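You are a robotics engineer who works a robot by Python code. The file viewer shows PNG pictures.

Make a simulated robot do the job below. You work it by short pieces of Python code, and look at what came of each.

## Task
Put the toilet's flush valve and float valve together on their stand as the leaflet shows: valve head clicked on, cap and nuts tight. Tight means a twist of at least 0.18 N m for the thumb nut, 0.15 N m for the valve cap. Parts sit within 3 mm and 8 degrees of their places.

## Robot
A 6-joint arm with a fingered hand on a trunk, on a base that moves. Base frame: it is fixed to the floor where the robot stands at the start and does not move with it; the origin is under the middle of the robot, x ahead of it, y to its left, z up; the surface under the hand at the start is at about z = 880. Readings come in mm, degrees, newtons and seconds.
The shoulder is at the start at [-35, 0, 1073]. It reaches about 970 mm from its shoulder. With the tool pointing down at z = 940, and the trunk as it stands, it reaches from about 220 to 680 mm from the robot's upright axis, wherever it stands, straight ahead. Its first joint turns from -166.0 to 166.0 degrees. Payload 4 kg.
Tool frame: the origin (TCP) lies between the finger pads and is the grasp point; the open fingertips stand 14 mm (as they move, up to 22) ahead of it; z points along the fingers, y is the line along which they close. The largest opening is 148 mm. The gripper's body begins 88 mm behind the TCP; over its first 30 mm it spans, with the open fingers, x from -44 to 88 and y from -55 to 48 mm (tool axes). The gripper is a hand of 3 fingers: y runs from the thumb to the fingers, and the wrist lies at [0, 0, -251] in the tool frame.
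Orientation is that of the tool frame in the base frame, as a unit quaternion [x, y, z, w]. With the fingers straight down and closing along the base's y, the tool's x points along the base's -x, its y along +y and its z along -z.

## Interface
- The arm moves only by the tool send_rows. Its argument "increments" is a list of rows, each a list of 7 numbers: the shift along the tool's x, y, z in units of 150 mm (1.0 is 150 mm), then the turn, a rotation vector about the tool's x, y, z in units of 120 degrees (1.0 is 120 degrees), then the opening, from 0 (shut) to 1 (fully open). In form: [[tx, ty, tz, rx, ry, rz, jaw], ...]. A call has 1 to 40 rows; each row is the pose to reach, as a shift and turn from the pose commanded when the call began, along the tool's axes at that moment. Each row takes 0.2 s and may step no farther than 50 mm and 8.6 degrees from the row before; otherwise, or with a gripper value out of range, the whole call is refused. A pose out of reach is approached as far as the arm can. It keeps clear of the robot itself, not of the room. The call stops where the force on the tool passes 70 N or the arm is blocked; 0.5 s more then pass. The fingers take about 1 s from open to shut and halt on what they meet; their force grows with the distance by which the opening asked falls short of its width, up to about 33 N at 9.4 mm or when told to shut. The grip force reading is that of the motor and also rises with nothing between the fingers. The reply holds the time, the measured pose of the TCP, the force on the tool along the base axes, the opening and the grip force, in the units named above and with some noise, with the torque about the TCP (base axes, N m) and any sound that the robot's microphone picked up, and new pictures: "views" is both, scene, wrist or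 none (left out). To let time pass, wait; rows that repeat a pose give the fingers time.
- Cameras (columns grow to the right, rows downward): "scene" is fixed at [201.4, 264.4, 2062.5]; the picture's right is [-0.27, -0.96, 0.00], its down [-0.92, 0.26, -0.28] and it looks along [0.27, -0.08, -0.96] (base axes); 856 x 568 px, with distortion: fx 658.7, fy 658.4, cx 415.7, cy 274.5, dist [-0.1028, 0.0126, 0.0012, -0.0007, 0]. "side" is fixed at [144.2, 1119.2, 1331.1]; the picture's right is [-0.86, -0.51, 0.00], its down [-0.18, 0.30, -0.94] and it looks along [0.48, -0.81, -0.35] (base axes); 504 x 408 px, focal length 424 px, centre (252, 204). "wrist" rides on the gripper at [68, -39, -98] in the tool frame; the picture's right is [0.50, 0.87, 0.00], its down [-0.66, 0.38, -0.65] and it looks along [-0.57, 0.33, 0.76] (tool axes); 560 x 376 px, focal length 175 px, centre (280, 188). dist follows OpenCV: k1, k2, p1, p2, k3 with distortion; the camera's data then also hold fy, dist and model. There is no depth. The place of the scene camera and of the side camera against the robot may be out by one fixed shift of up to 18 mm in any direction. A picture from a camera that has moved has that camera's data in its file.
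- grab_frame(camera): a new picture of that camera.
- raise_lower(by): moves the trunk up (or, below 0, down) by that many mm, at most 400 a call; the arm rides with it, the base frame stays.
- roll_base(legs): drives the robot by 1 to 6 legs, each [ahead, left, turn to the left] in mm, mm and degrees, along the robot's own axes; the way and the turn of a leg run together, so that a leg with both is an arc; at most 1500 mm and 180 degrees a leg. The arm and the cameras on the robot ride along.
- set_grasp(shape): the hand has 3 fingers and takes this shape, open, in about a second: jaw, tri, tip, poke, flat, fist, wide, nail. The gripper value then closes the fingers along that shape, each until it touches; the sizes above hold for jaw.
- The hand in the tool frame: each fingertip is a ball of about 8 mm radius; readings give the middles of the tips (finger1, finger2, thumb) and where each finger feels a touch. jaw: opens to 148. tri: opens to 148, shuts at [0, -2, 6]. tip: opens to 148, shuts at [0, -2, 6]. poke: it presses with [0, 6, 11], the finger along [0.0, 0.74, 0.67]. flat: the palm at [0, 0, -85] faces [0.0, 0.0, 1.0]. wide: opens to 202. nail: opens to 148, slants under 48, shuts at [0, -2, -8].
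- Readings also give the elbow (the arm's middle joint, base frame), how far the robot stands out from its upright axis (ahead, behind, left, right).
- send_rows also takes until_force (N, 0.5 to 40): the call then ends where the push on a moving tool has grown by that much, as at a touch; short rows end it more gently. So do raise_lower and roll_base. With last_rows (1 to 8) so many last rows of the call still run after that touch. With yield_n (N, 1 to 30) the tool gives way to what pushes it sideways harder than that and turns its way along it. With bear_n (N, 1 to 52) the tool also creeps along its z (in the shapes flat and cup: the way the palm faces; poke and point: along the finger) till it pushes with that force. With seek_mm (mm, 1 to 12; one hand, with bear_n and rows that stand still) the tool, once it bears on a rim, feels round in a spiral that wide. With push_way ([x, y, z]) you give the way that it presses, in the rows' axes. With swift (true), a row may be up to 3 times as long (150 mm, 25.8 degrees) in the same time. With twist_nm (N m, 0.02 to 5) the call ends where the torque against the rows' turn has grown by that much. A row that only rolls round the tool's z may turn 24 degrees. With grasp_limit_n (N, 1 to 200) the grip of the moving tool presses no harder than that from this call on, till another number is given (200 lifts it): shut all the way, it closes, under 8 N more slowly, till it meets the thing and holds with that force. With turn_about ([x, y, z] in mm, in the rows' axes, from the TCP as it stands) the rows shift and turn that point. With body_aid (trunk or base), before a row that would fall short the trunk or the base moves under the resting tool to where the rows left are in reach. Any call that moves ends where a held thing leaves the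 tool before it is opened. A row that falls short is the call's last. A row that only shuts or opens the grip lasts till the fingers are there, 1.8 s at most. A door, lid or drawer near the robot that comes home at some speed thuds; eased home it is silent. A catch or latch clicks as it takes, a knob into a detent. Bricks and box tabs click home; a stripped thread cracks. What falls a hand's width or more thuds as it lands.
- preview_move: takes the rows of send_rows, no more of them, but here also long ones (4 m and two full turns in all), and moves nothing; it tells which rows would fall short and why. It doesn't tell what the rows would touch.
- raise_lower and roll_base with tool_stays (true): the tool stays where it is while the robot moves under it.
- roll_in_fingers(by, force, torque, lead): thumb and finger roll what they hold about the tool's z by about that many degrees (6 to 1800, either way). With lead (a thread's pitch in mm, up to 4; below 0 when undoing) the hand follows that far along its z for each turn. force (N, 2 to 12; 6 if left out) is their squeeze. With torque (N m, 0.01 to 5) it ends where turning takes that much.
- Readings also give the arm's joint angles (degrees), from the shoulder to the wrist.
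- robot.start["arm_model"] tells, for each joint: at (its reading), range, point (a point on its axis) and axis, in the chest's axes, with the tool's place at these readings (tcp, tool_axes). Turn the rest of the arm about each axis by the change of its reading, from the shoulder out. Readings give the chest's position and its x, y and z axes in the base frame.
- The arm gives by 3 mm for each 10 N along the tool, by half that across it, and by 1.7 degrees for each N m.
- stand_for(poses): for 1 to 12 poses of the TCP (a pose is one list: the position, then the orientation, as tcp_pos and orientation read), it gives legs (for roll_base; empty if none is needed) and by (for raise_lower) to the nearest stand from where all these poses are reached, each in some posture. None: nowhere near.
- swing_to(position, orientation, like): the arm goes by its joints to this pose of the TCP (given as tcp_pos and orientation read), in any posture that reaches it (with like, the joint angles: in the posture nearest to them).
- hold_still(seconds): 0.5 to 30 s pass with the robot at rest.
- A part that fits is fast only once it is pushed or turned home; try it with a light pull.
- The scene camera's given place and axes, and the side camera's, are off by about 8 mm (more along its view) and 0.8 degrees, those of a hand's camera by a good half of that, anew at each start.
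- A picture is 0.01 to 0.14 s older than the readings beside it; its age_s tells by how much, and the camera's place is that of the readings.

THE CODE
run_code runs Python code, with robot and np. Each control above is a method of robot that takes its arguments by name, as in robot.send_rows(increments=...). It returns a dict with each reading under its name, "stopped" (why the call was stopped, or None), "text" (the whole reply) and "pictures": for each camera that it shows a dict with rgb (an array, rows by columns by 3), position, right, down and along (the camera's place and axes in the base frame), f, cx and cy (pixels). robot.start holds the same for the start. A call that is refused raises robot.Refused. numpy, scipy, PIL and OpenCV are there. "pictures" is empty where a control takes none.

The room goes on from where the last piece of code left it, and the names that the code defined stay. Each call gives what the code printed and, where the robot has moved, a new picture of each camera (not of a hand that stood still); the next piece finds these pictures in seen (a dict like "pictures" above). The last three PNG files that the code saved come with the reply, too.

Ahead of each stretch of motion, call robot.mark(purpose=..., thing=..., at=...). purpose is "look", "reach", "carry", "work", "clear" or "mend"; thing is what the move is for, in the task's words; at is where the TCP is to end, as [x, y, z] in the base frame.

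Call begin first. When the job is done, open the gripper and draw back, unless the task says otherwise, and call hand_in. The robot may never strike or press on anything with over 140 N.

Request:
begin()

```text
The code runs in /workdir/runs/start0.
time: 0.0
tcp_pos: [330.7, 102.4, 1203.5]
orientation: [0.0, 1.0, 0.0, 0.0]
ft_force: [0.3, -0.2, 0.6]
wrist_torque: [-0.02, 0.0, -0.04]
width: 148.0
gripper_force: 0.0
shape: jaw
fingertips: [[71.3, 41.4, 6.3], [-70.7, 40.9, 5.2], [-0.2, -82.0, 5.4]]
joint angles: [-19.1, -10.3, 0.0, 96.2, -3.2, 84.9, -70.9]
elbow: [0.7, -8.2, 1446.5]
trunk travel left (down, up): [-225.0, 92.0]
robot x, y, heading: [-2.8, -0.1, 0.1]
stands out: [413.0, 302.0, 345.0, 260.0]
chest position: [-63.9, -0.2, 1077.3]
chest axes: [[0.9857, 0.0, -0.1686], [0.0, 1.0, 0.0], [0.1686, 0.0, 0.9857]]
at 0 s; pictures: scene, wrist, side
```

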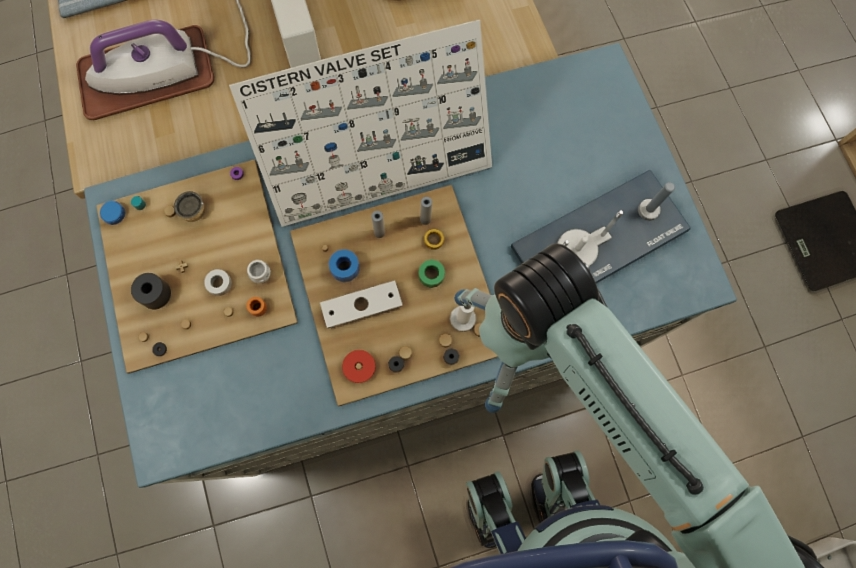

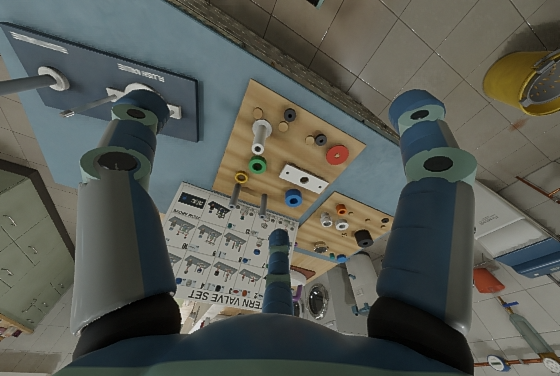

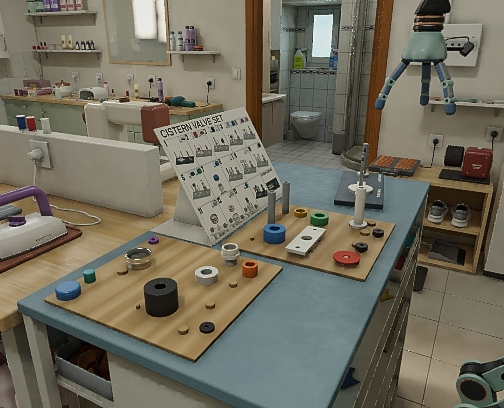

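```python
import numpy as np, cv2, os
from PIL import Image
print(robot.start.keys())
for k,v in robot.start.items():
    if k!='pictures': print(k, v)
P=robot.start['pictures']
for k,v in P.items():
    print(k,{a:b for a,b in v.items() if a!='rgb'}, v['rgb'].shape)
def crop(img,box,s,name):
    im=Image.fromarray(np.asarray(img).astype(np.uint8)).crop(box)
    im=im.resize((int(im.width*s),int(im.height*s)),Image.LANCZOS); im.save(name)
crop(P['scene']['rgb'],(220,10,510,235),5,'a.png')
crop(P['scene']['rgb'],(80,150,510,410),3.5,'b.png')
print(os.getcwd(), os.listdir('.'))
```

```text
dict_keys(['stopped', 'text', 'time', 'tcp_pos', 'orientation', 'ft_force', 'wrist_torque', 'width', 'gripper_force', 'shape', 'fingertips', 'joint angles', 'elbow', 'trunk travel left (down, up)', 'robot x, y, heading', 'stands out', 'chest position', 'chest axes', 'pictures', 'arm_model'])
stopped None
text time: 0.0
tcp_pos: [330.7, 102.4, 1203.5]
orientation: [0.0, 1.0, 0.0, 0.0]
ft_force: [0.3, -0.2, 0.6]
wrist_torque: [-0.02, 0.0, -0.04]
width: 148.0
gripper_force: 0.0
shape: jaw
fingertips: [[71.3, 41.4, 6.3], [-70.7, 40.9, 5.2], [-0.2, -82.0, 5.4]]
joint angles: [-19.1, -10.3, 0.0, 96.2, -3.2, 84.9, -70.9]
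elbow: [0.7, -8.2, 1446.5]
trunk travel left (down, up): [-225.0, 92.0]
robot x, y, heading: [-2.8, -0.1, 0.1]
stands out: [413.0, 302.0, 345.0, 260.0]
chest position: [-63.9, -0.2, 1077.3]
chest axes: [[0.9857, 0.0, -0.1686], [0.0, 1.0, 0.0], [0.1686, 0.0, 0.9857]]
time 0.0
tcp_pos [330.7, 102.4, 1203.5]
orientation [0.0, 1.0, 0.0, 0.0]
ft_force [0.3, -0.2, 0.6]
wrist_torque [-0.02, 0.0, -0.04]
width 148.0
gripper_force 0.0
shape jaw
fingertips [[71.3, 41.4, 6.3], [-70.7, 40.9, 5.2], [-0.2, -82.0, 5.4]]
joint angles [-19.1, -10.3, 0.0, 96.2, -3.2, 84.9, -70.9]
elbow [0.7, -8.2, 1446.5]
trunk travel left (down, up) [-225.0, 92.0]
robot x, y, heading [-2.8, -0.1, 0.1]
stands out [413.0, 302.0, 345.0, 260.0]
chest position [-63.9, -0.2, 1077.3]
chest axes [[0.9857, 0.0, -0.1686], [0.0, 1.0, 0.0], [0.1686, 0.0, 0.9857]]
arm_model {'at': [-19.07, -10.28, 0.0, 96.21, -3.17, 84.9, -70.9], 'range': [[-164.0, 164.0], [-84.0, 118.0], [0.0, 0.0], [2.0, 147.0], [-164.0, 164.0], [-115.0, 115.0], [-172.0, 172.0]], 'point': [[30.0, 0.0, -167.5], [30.0, 0.0, 0.0], [11.1, -6.6, 110.5], [2.2, -9.6, 375.2], [103.9, 25.5, 420.9], [325.4, 102.2, 437.6], [337.2, 102.1, 368.6]], 'axis': [[0.0, 0.0, -1.0], [-0.3268, 0.9451, 0.0], [0.0, 0.0, 0.0], [-0.3268, 0.9451, 0.0], [0.9427, 0.326, 0.071], [-0.3226, 0.9449, -0.0552], [0.1686, -0.0001, -0.9857]], 'slides': [False, False, False, False, False, False, False], 'tcp': [367.7, 102.1, 190.5], 'tool_axes': [[-0.9857, -0.0001, -0.1686], [0.0, 1.0, -0.0001], [0.1686, -0.0001, -0.9857]]}
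scene {'position': array([ 201.4,  264.4, 2062.5]), 'right': array([-0.2724, -0.9622,  0.    ]), 'down': array([-0.924 ,  0.2616, -0.279 ]), 'along': array([ 0.2685, -0.076 , -0.9603]), 'f': 658.7, 'cx': 415.7, 'cy': 274.5, 'fy': 658.4, 'dist': array([-0.1028,  0.0126,  0.0012, -0.0007,  0.    ]), 'model': 'radial', 'age_s': 0.113} (568, 856, 3)
wrist {'position': array([ 260.1,   63.9, 1301.1]), 'right': array([-4.996e-01,  8.662e-01, -1.000e-04]), 'down': array([0.6552, 0.378 , 0.6541]), 'along': array([ 0.5667,  0.3267, -0.7564]), 'f': 174.8, 'cx': 280.0, 'cy': 188.0, 'age_s': 0.039} (376, 560, 3)
side {'position': array([ 144.2, 1119.2, 1331.1]), 'right': array([-0.8591, -0.5118,  0.    ]), 'down': array([-0.1772,  0.2975, -0.9381]), 'along': array([ 0.4801, -0.806 , -0.3463]), 'f': 424.0, 'cx': 252.0, 'cy': 204.0, 'age_s': 0.067} (408, 504, 3)
/workdir/runs/start0 ['now.json', '.link', '.new', 'a.png', '.mark', '.shown', 'printed.txt', 'pics', 'b.png']
at 0 s; pictures: a.png, b.png
```

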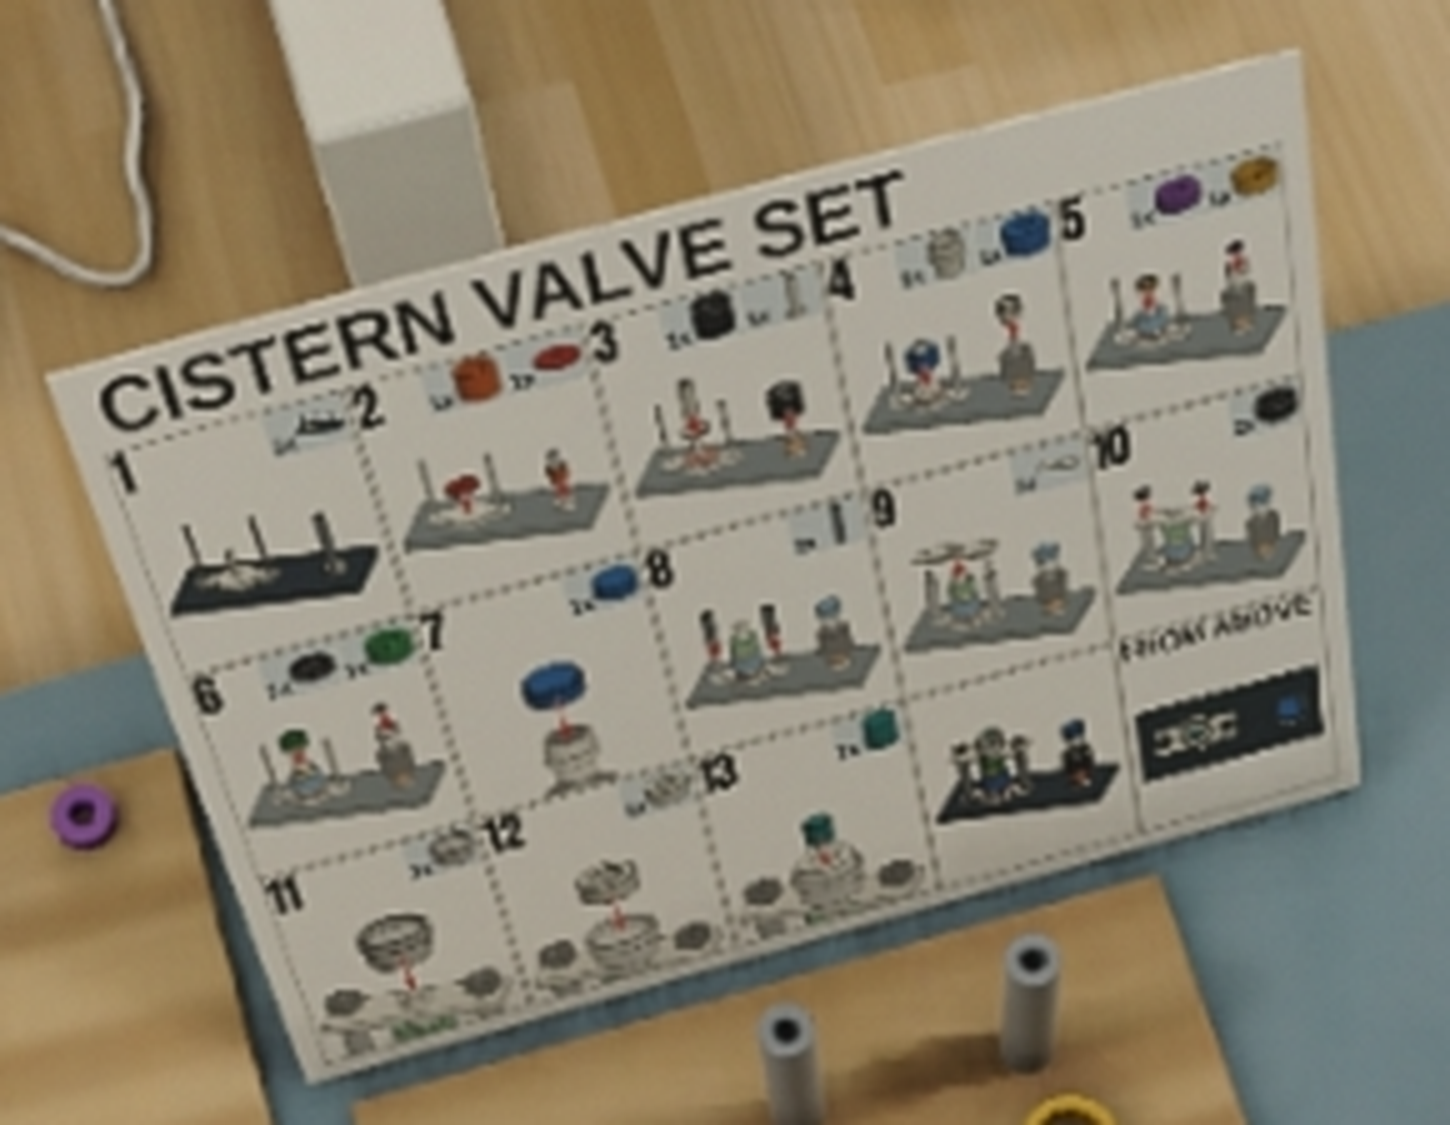

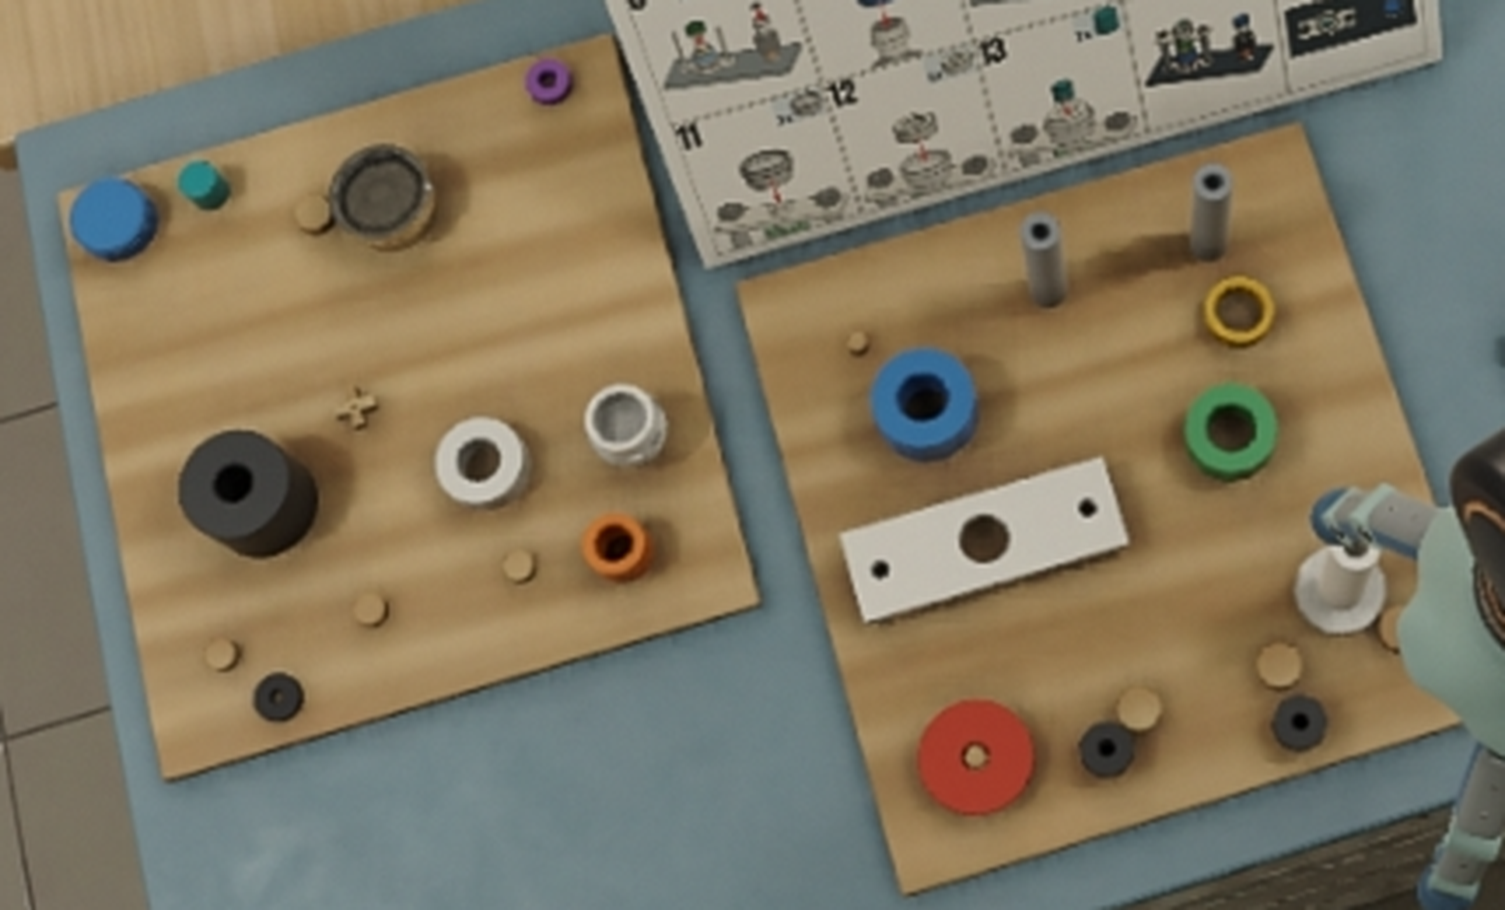

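```python
import time
def stack(cam,n=12):
    fr=[]
    for i in range(n):
        r=robot.grab_frame(camera=cam)
        p=r['pictures'][cam] if 'pictures' in r else r
        fr.append(p['rgb'].astype(np.float32))
    q=dict(p); q['rgb']=np.mean(fr,0); q['frames']=fr
    return q
t=time.time()
S0=stack('scene',16); print(time.time()-t)
D0=stack('side',16); W0=stack('wrist',16)
print(np.std(S0['frames'],0).mean(),np.std(D0['frames'],0).mean(),np.std(W0['frames'],0).mean())
def crop(img,box,s,name=None,gamma=1.0):
    a=np.clip(np.asarray(img,np.float32),0,255)
    a=255*(a/255)**gamma
    x0,y0,x1,y1=box
    c=a[y0:y1,x0:x1]
    c=cv2.resize(c,None,fx=s,fy=s,interpolation=cv2.INTER_LANCZOS4)
    c=np.clip(c,0,255).astype(np.uint8)
    if name: Image.fromarray(c).save(name)
    return c
src=np.float32([[229.5,84],[479.5,19.5],[492,167],[282,226]])
Hm=cv2.getPerspectiveTransform(src,np.float32([[0,0],[1600,0],[1600,1150],[0,1150]]))
L=cv2.warpPerspective(S0['rgb'],Hm,(1600,1150),flags=cv2.INTER_LANCZOS4)
L=L+1.0*(L-cv2.GaussianBlur(L,(0,0),6))
Image.fromarray(np.clip(L*1.2,0,255).astype(np.uint8)).save('a.png')
crop(D0['rgb'],(30,130,420,370),4,'b.png')
crop(W0['rgb'],(0,10,400,320),4,'c.png')
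```

```text
8.72693920135498
0.7289914 0.7280019 4.9824696
at 0 s; pictures: a.png, b.png, c.png
```

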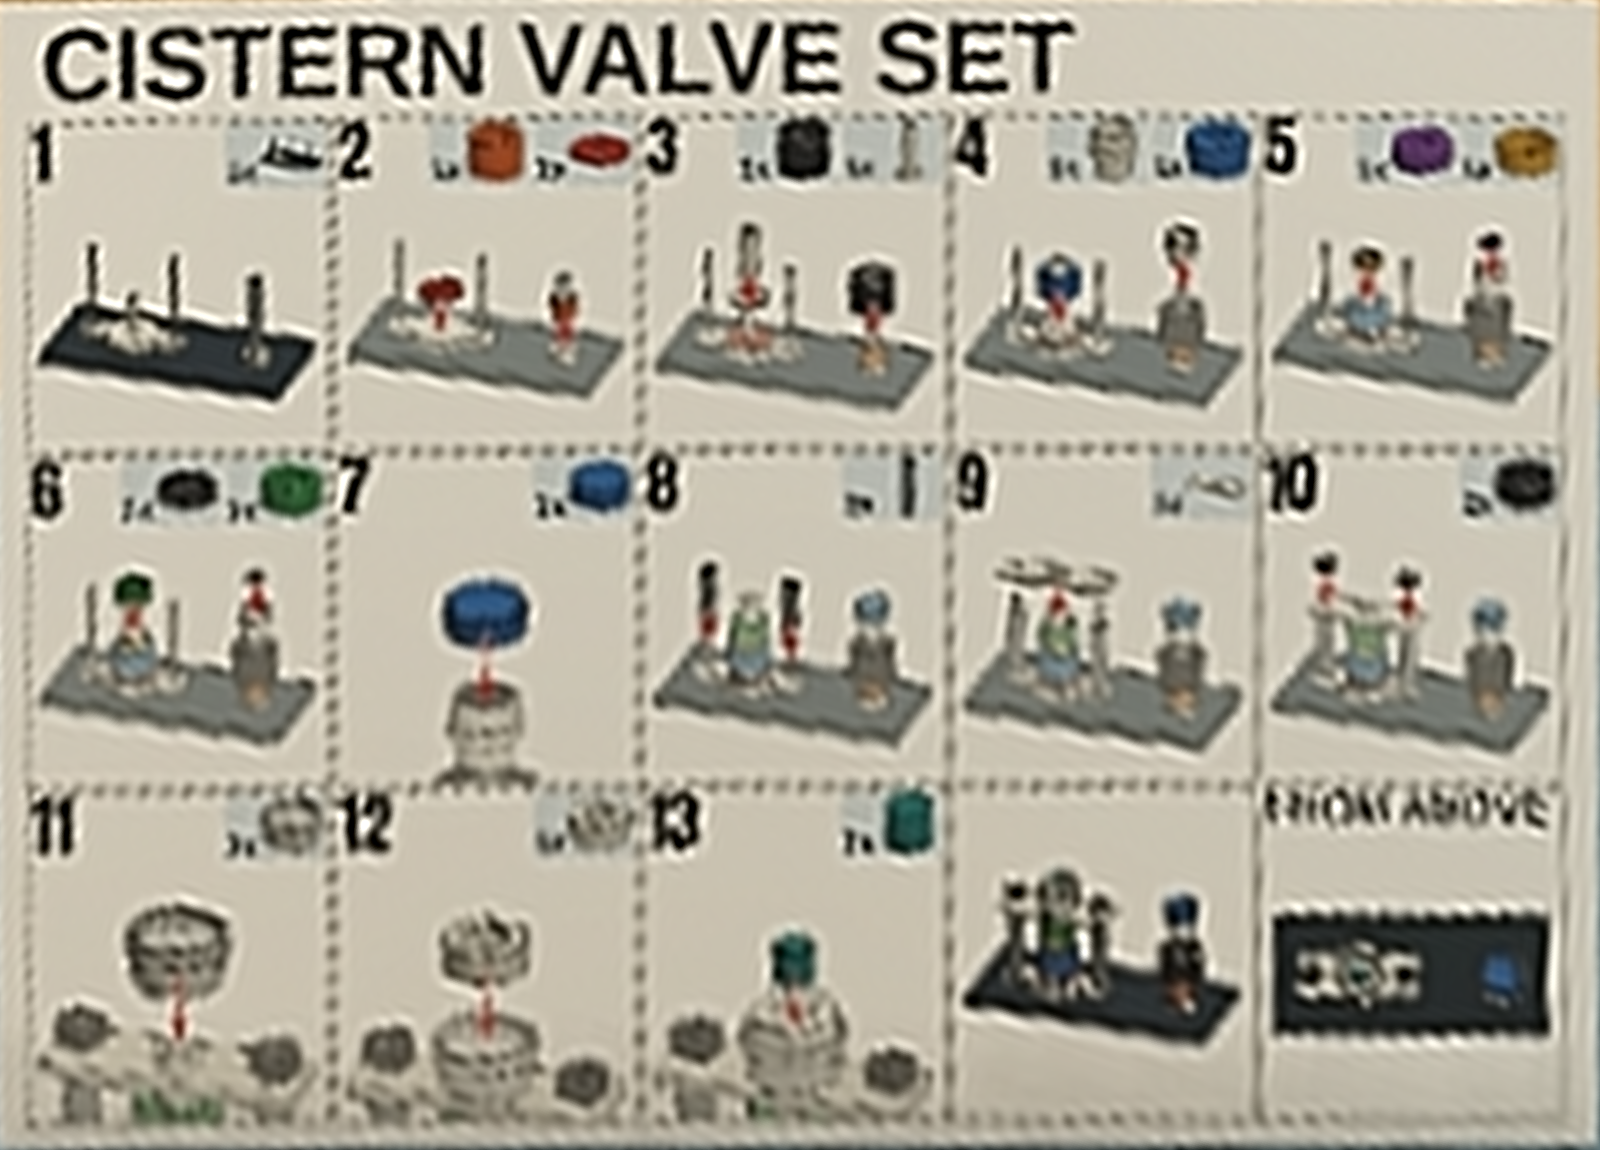

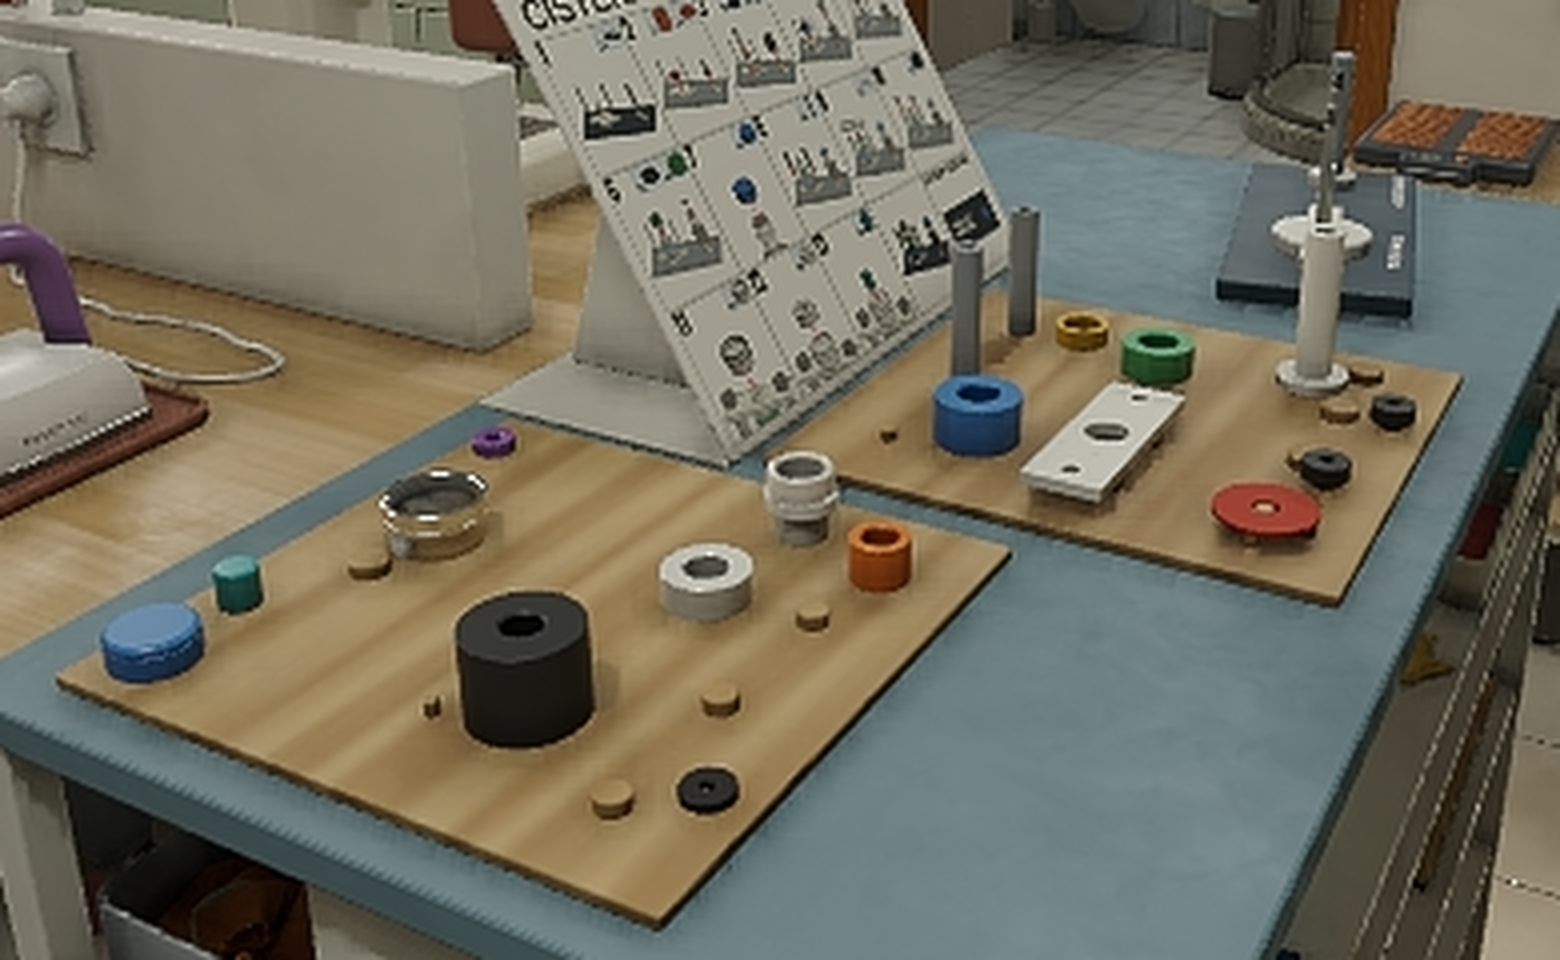

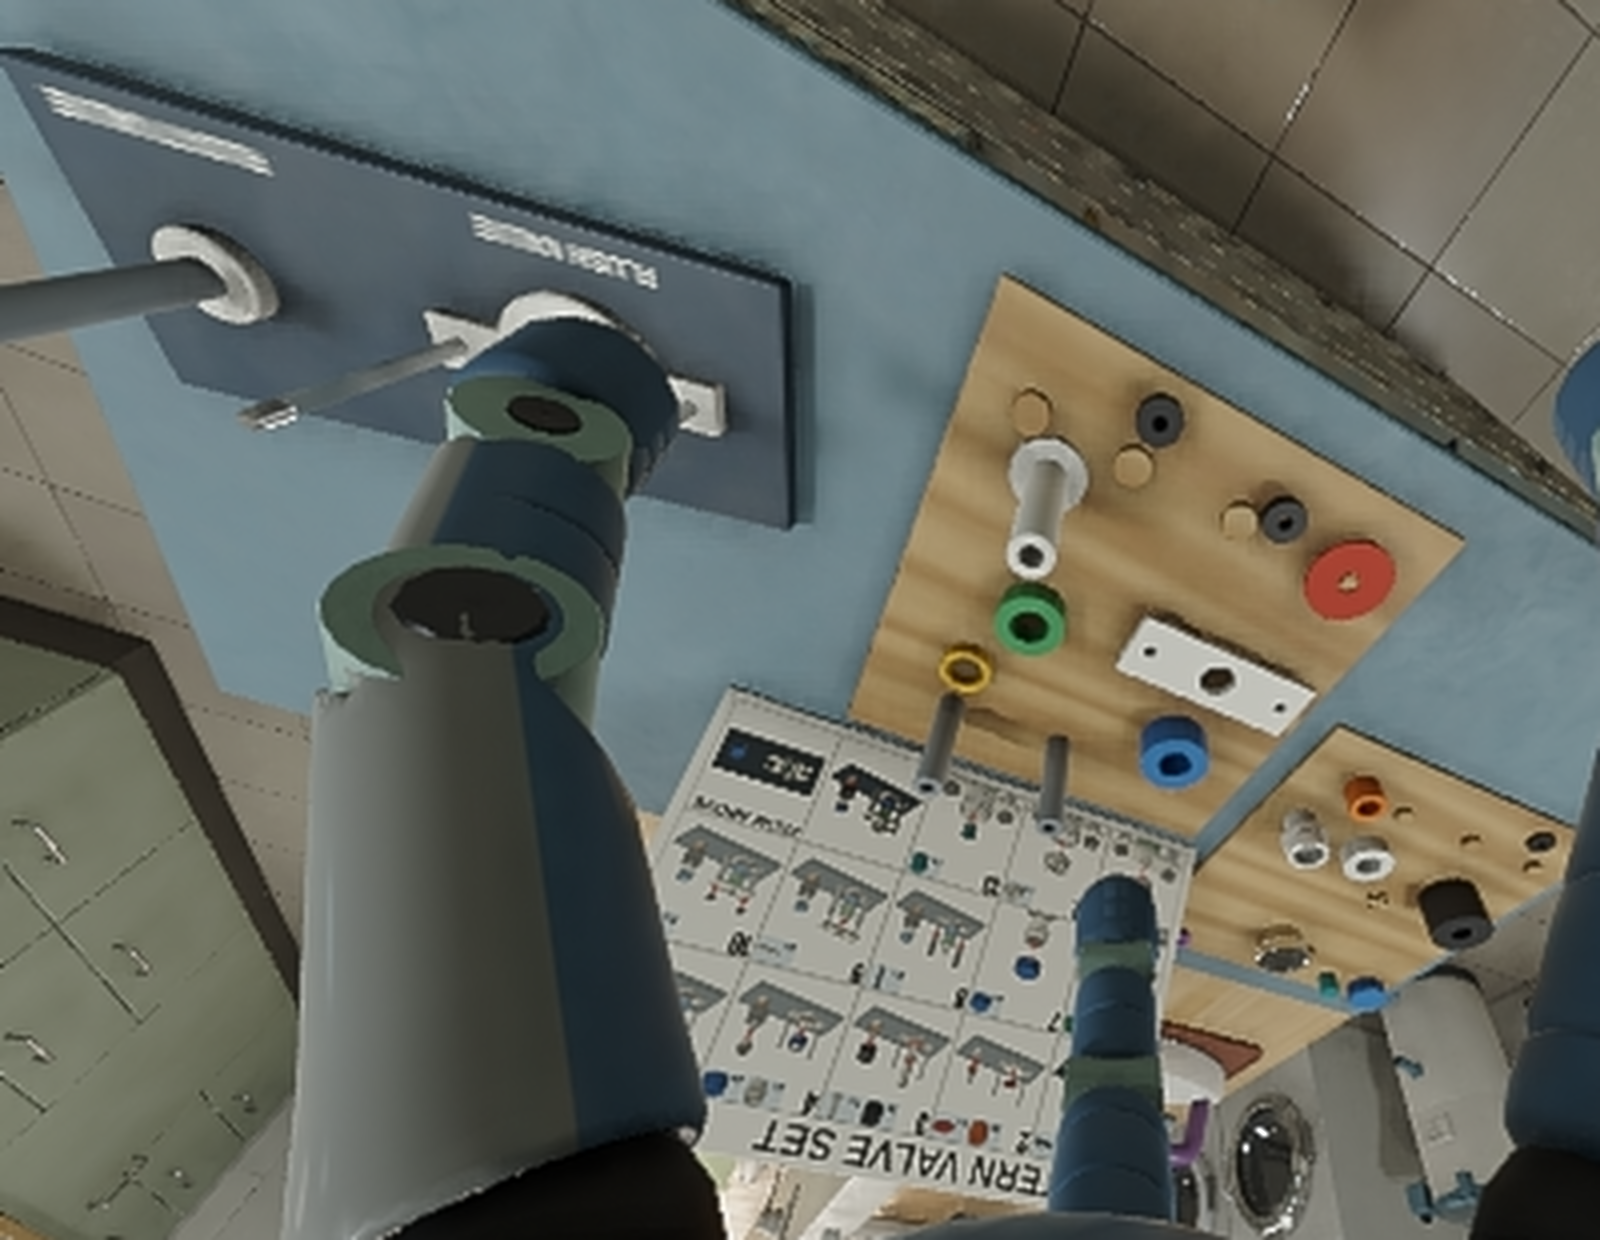

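```python
from PIL import ImageDraw
def gcrop(img,box,s,name=None,step=10,gamma=1.0,marks=None,grid=True):
    c=crop(img,box,s,None,gamma)
    im=Image.fromarray(c); d=ImageDraw.Draw(im,'RGBA')
    x0,y0,x1,y1=box
    if grid:
      for x in range((x0//step+1)*step,x1,step):
        X=(x-x0+0.5)*s; d.line([(X,0),(X,im.height)],fill=(255,255,0,45)); d.text((X+2,2),str(x),fill=(255,255,0,255))
      for y in range((y0//step+1)*step,y1,step):
        Y=(y-y0+0.5)*s; d.line([(0,Y),(im.width,Y)],fill=(255,255,0,45)); d.text((2,Y+2),str(y),fill=(255,255,0,255))
    if marks is not None:
        for m in marks:
            m=np.atleast_2d(m)
            for p in m:
                X=(p[0]-x0+0.5)*s; Y=(p[1]-y0+0.5)*s
                if len(m)==1:
                    d.line([(X-6,Y),(X+6,Y)],fill=(255,0,255,255)); d.line([(X,Y-6),(X,Y+6)],fill=(255,0,255,255))
                else: d.ellipse([X-1,Y-1,X+1,Y+1],fill=(255,0,255,255))
    if name: im.save(name)
    return im
gcrop(S0['rgb'],(90,150,300,380),6,'a.png')
gcrop(S0['rgb'],(285,180,510,410),6,'b.png')
gcrop(S0['rgb'],(500,160,700,310),7,'c.png')
```

```text
at 0 s; pictures: a.png, b.png, c.png
```

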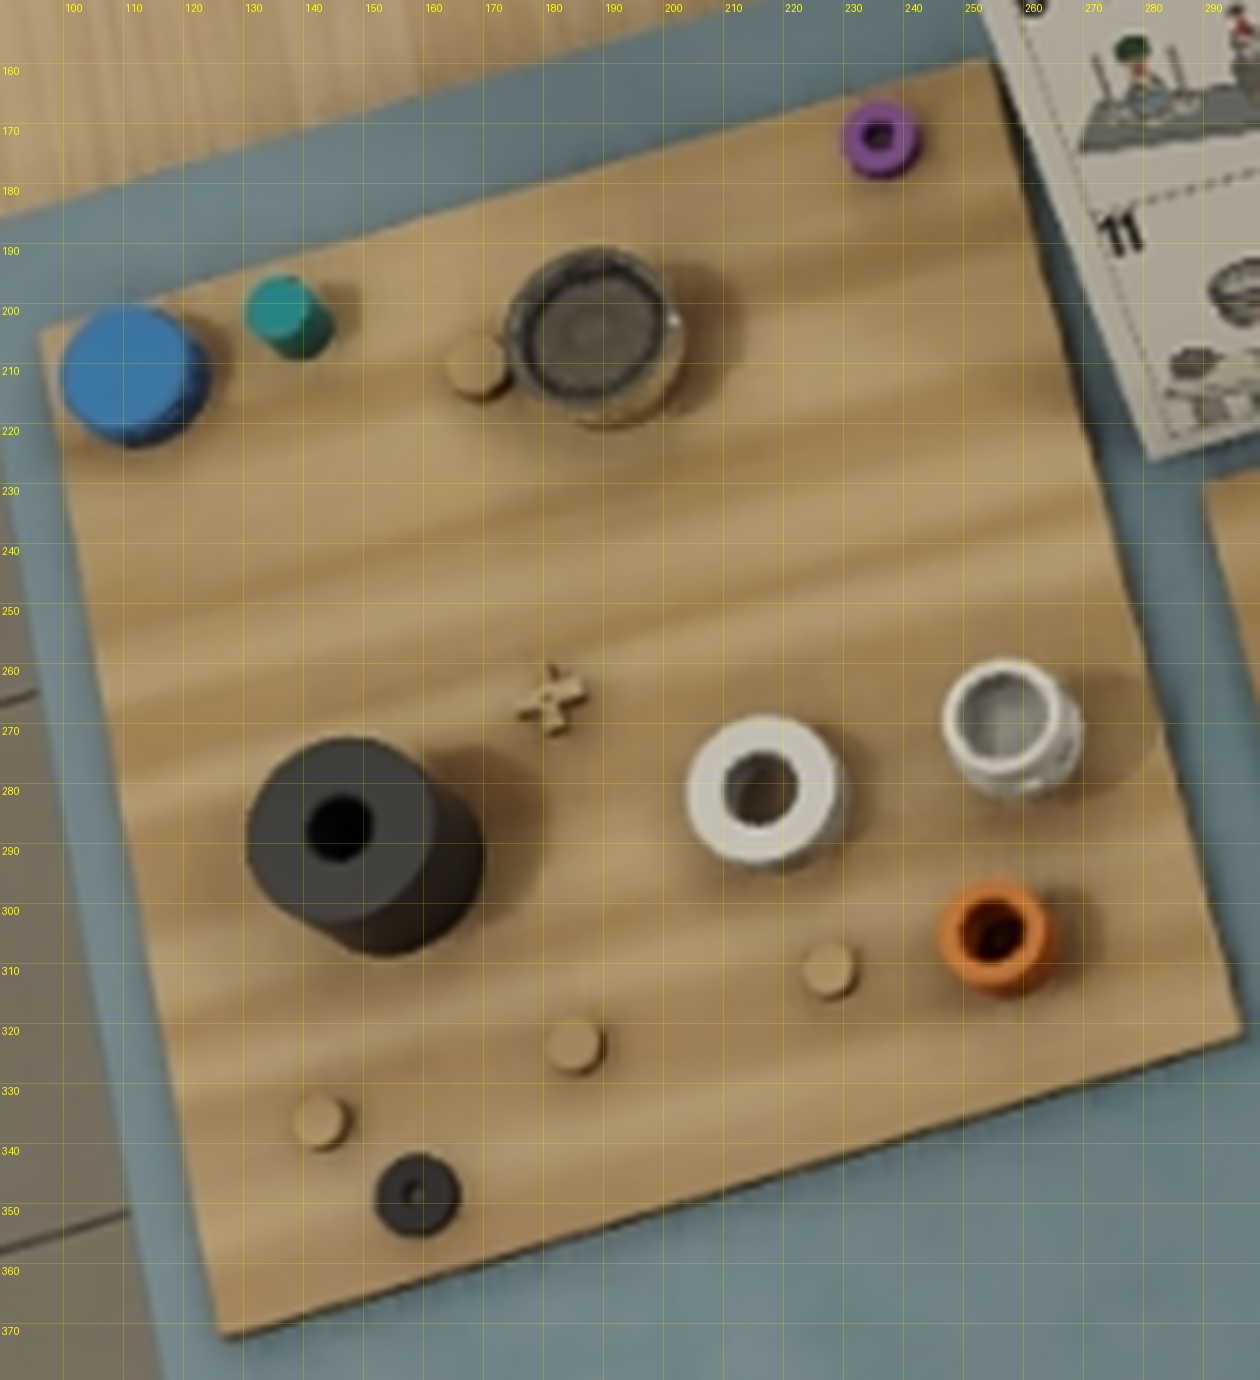

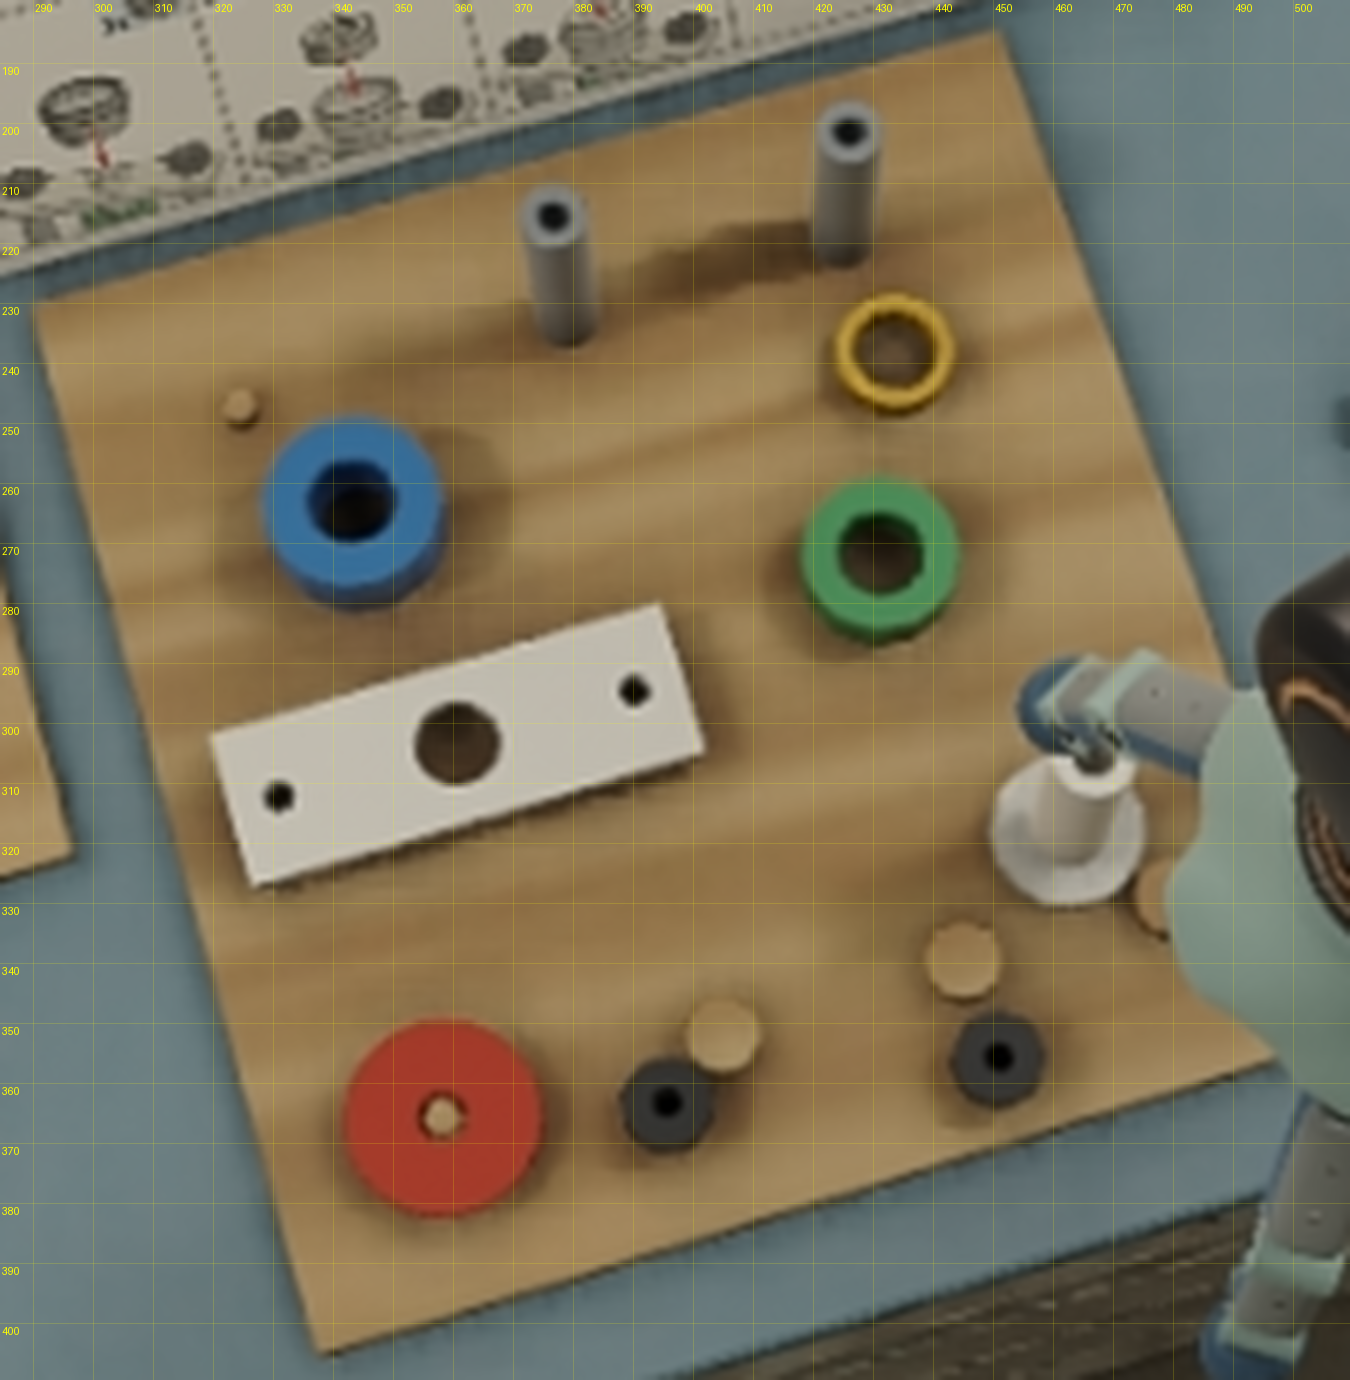

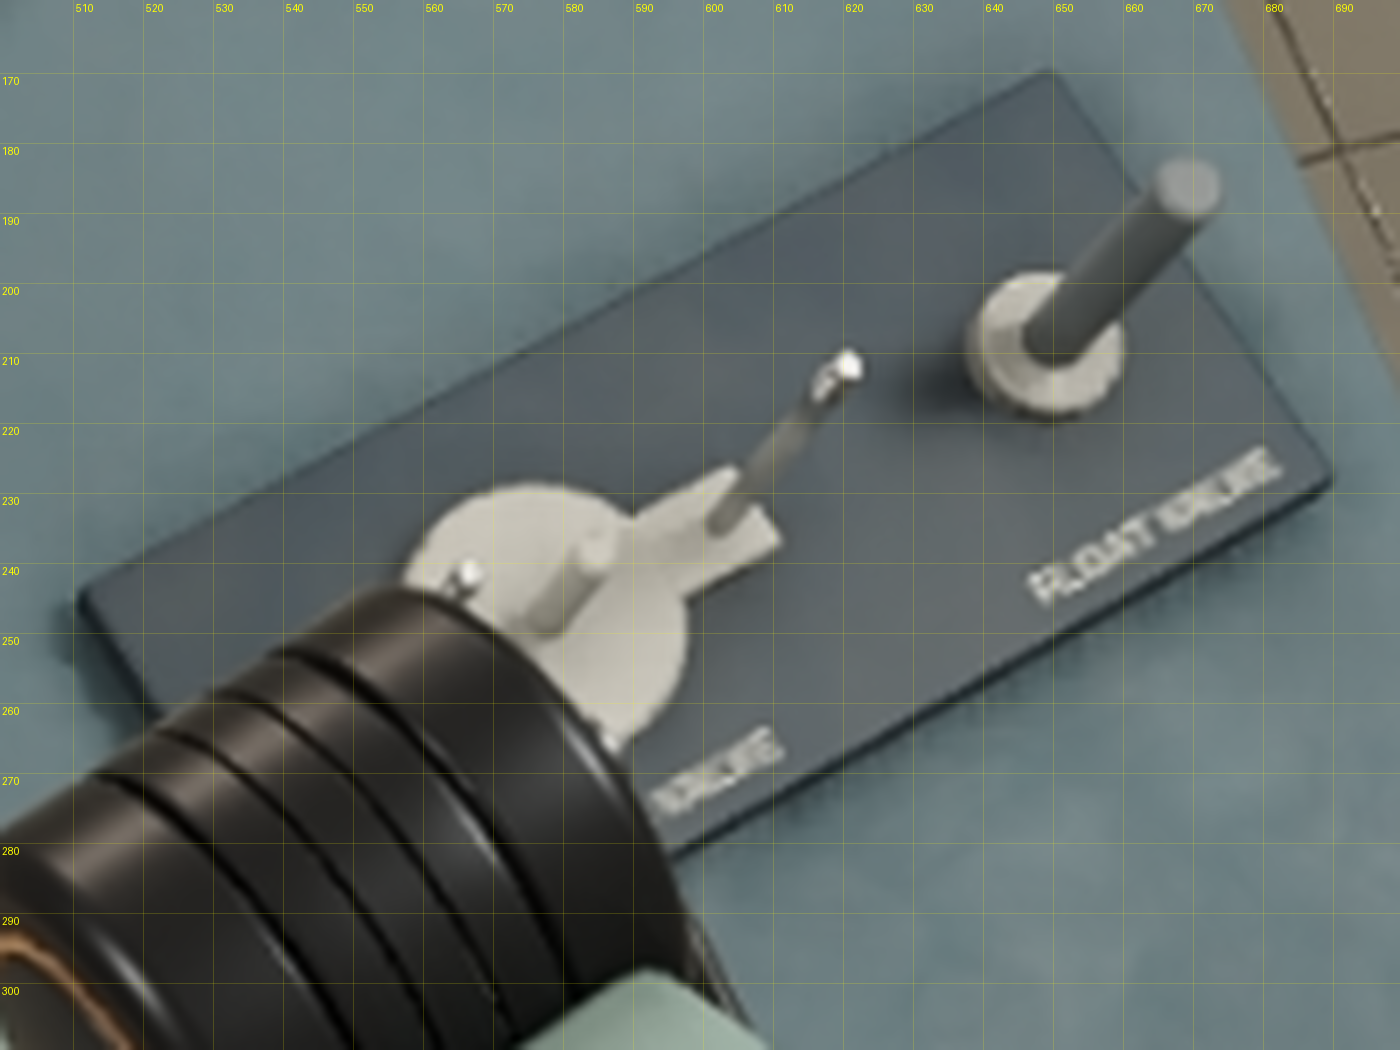

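```python
gcrop(D0['rgb'],(40,225,200,370),9,'a.png',gamma=0.8)
gcrop(D0['rgb'],(180,170,340,310),9,'b.png',gamma=0.8)
gcrop(D0['rgb'],(300,130,420,290),9,'c.png',gamma=0.8)
```

```text
at 0 s; pictures: a.png, b.png, c.png
```

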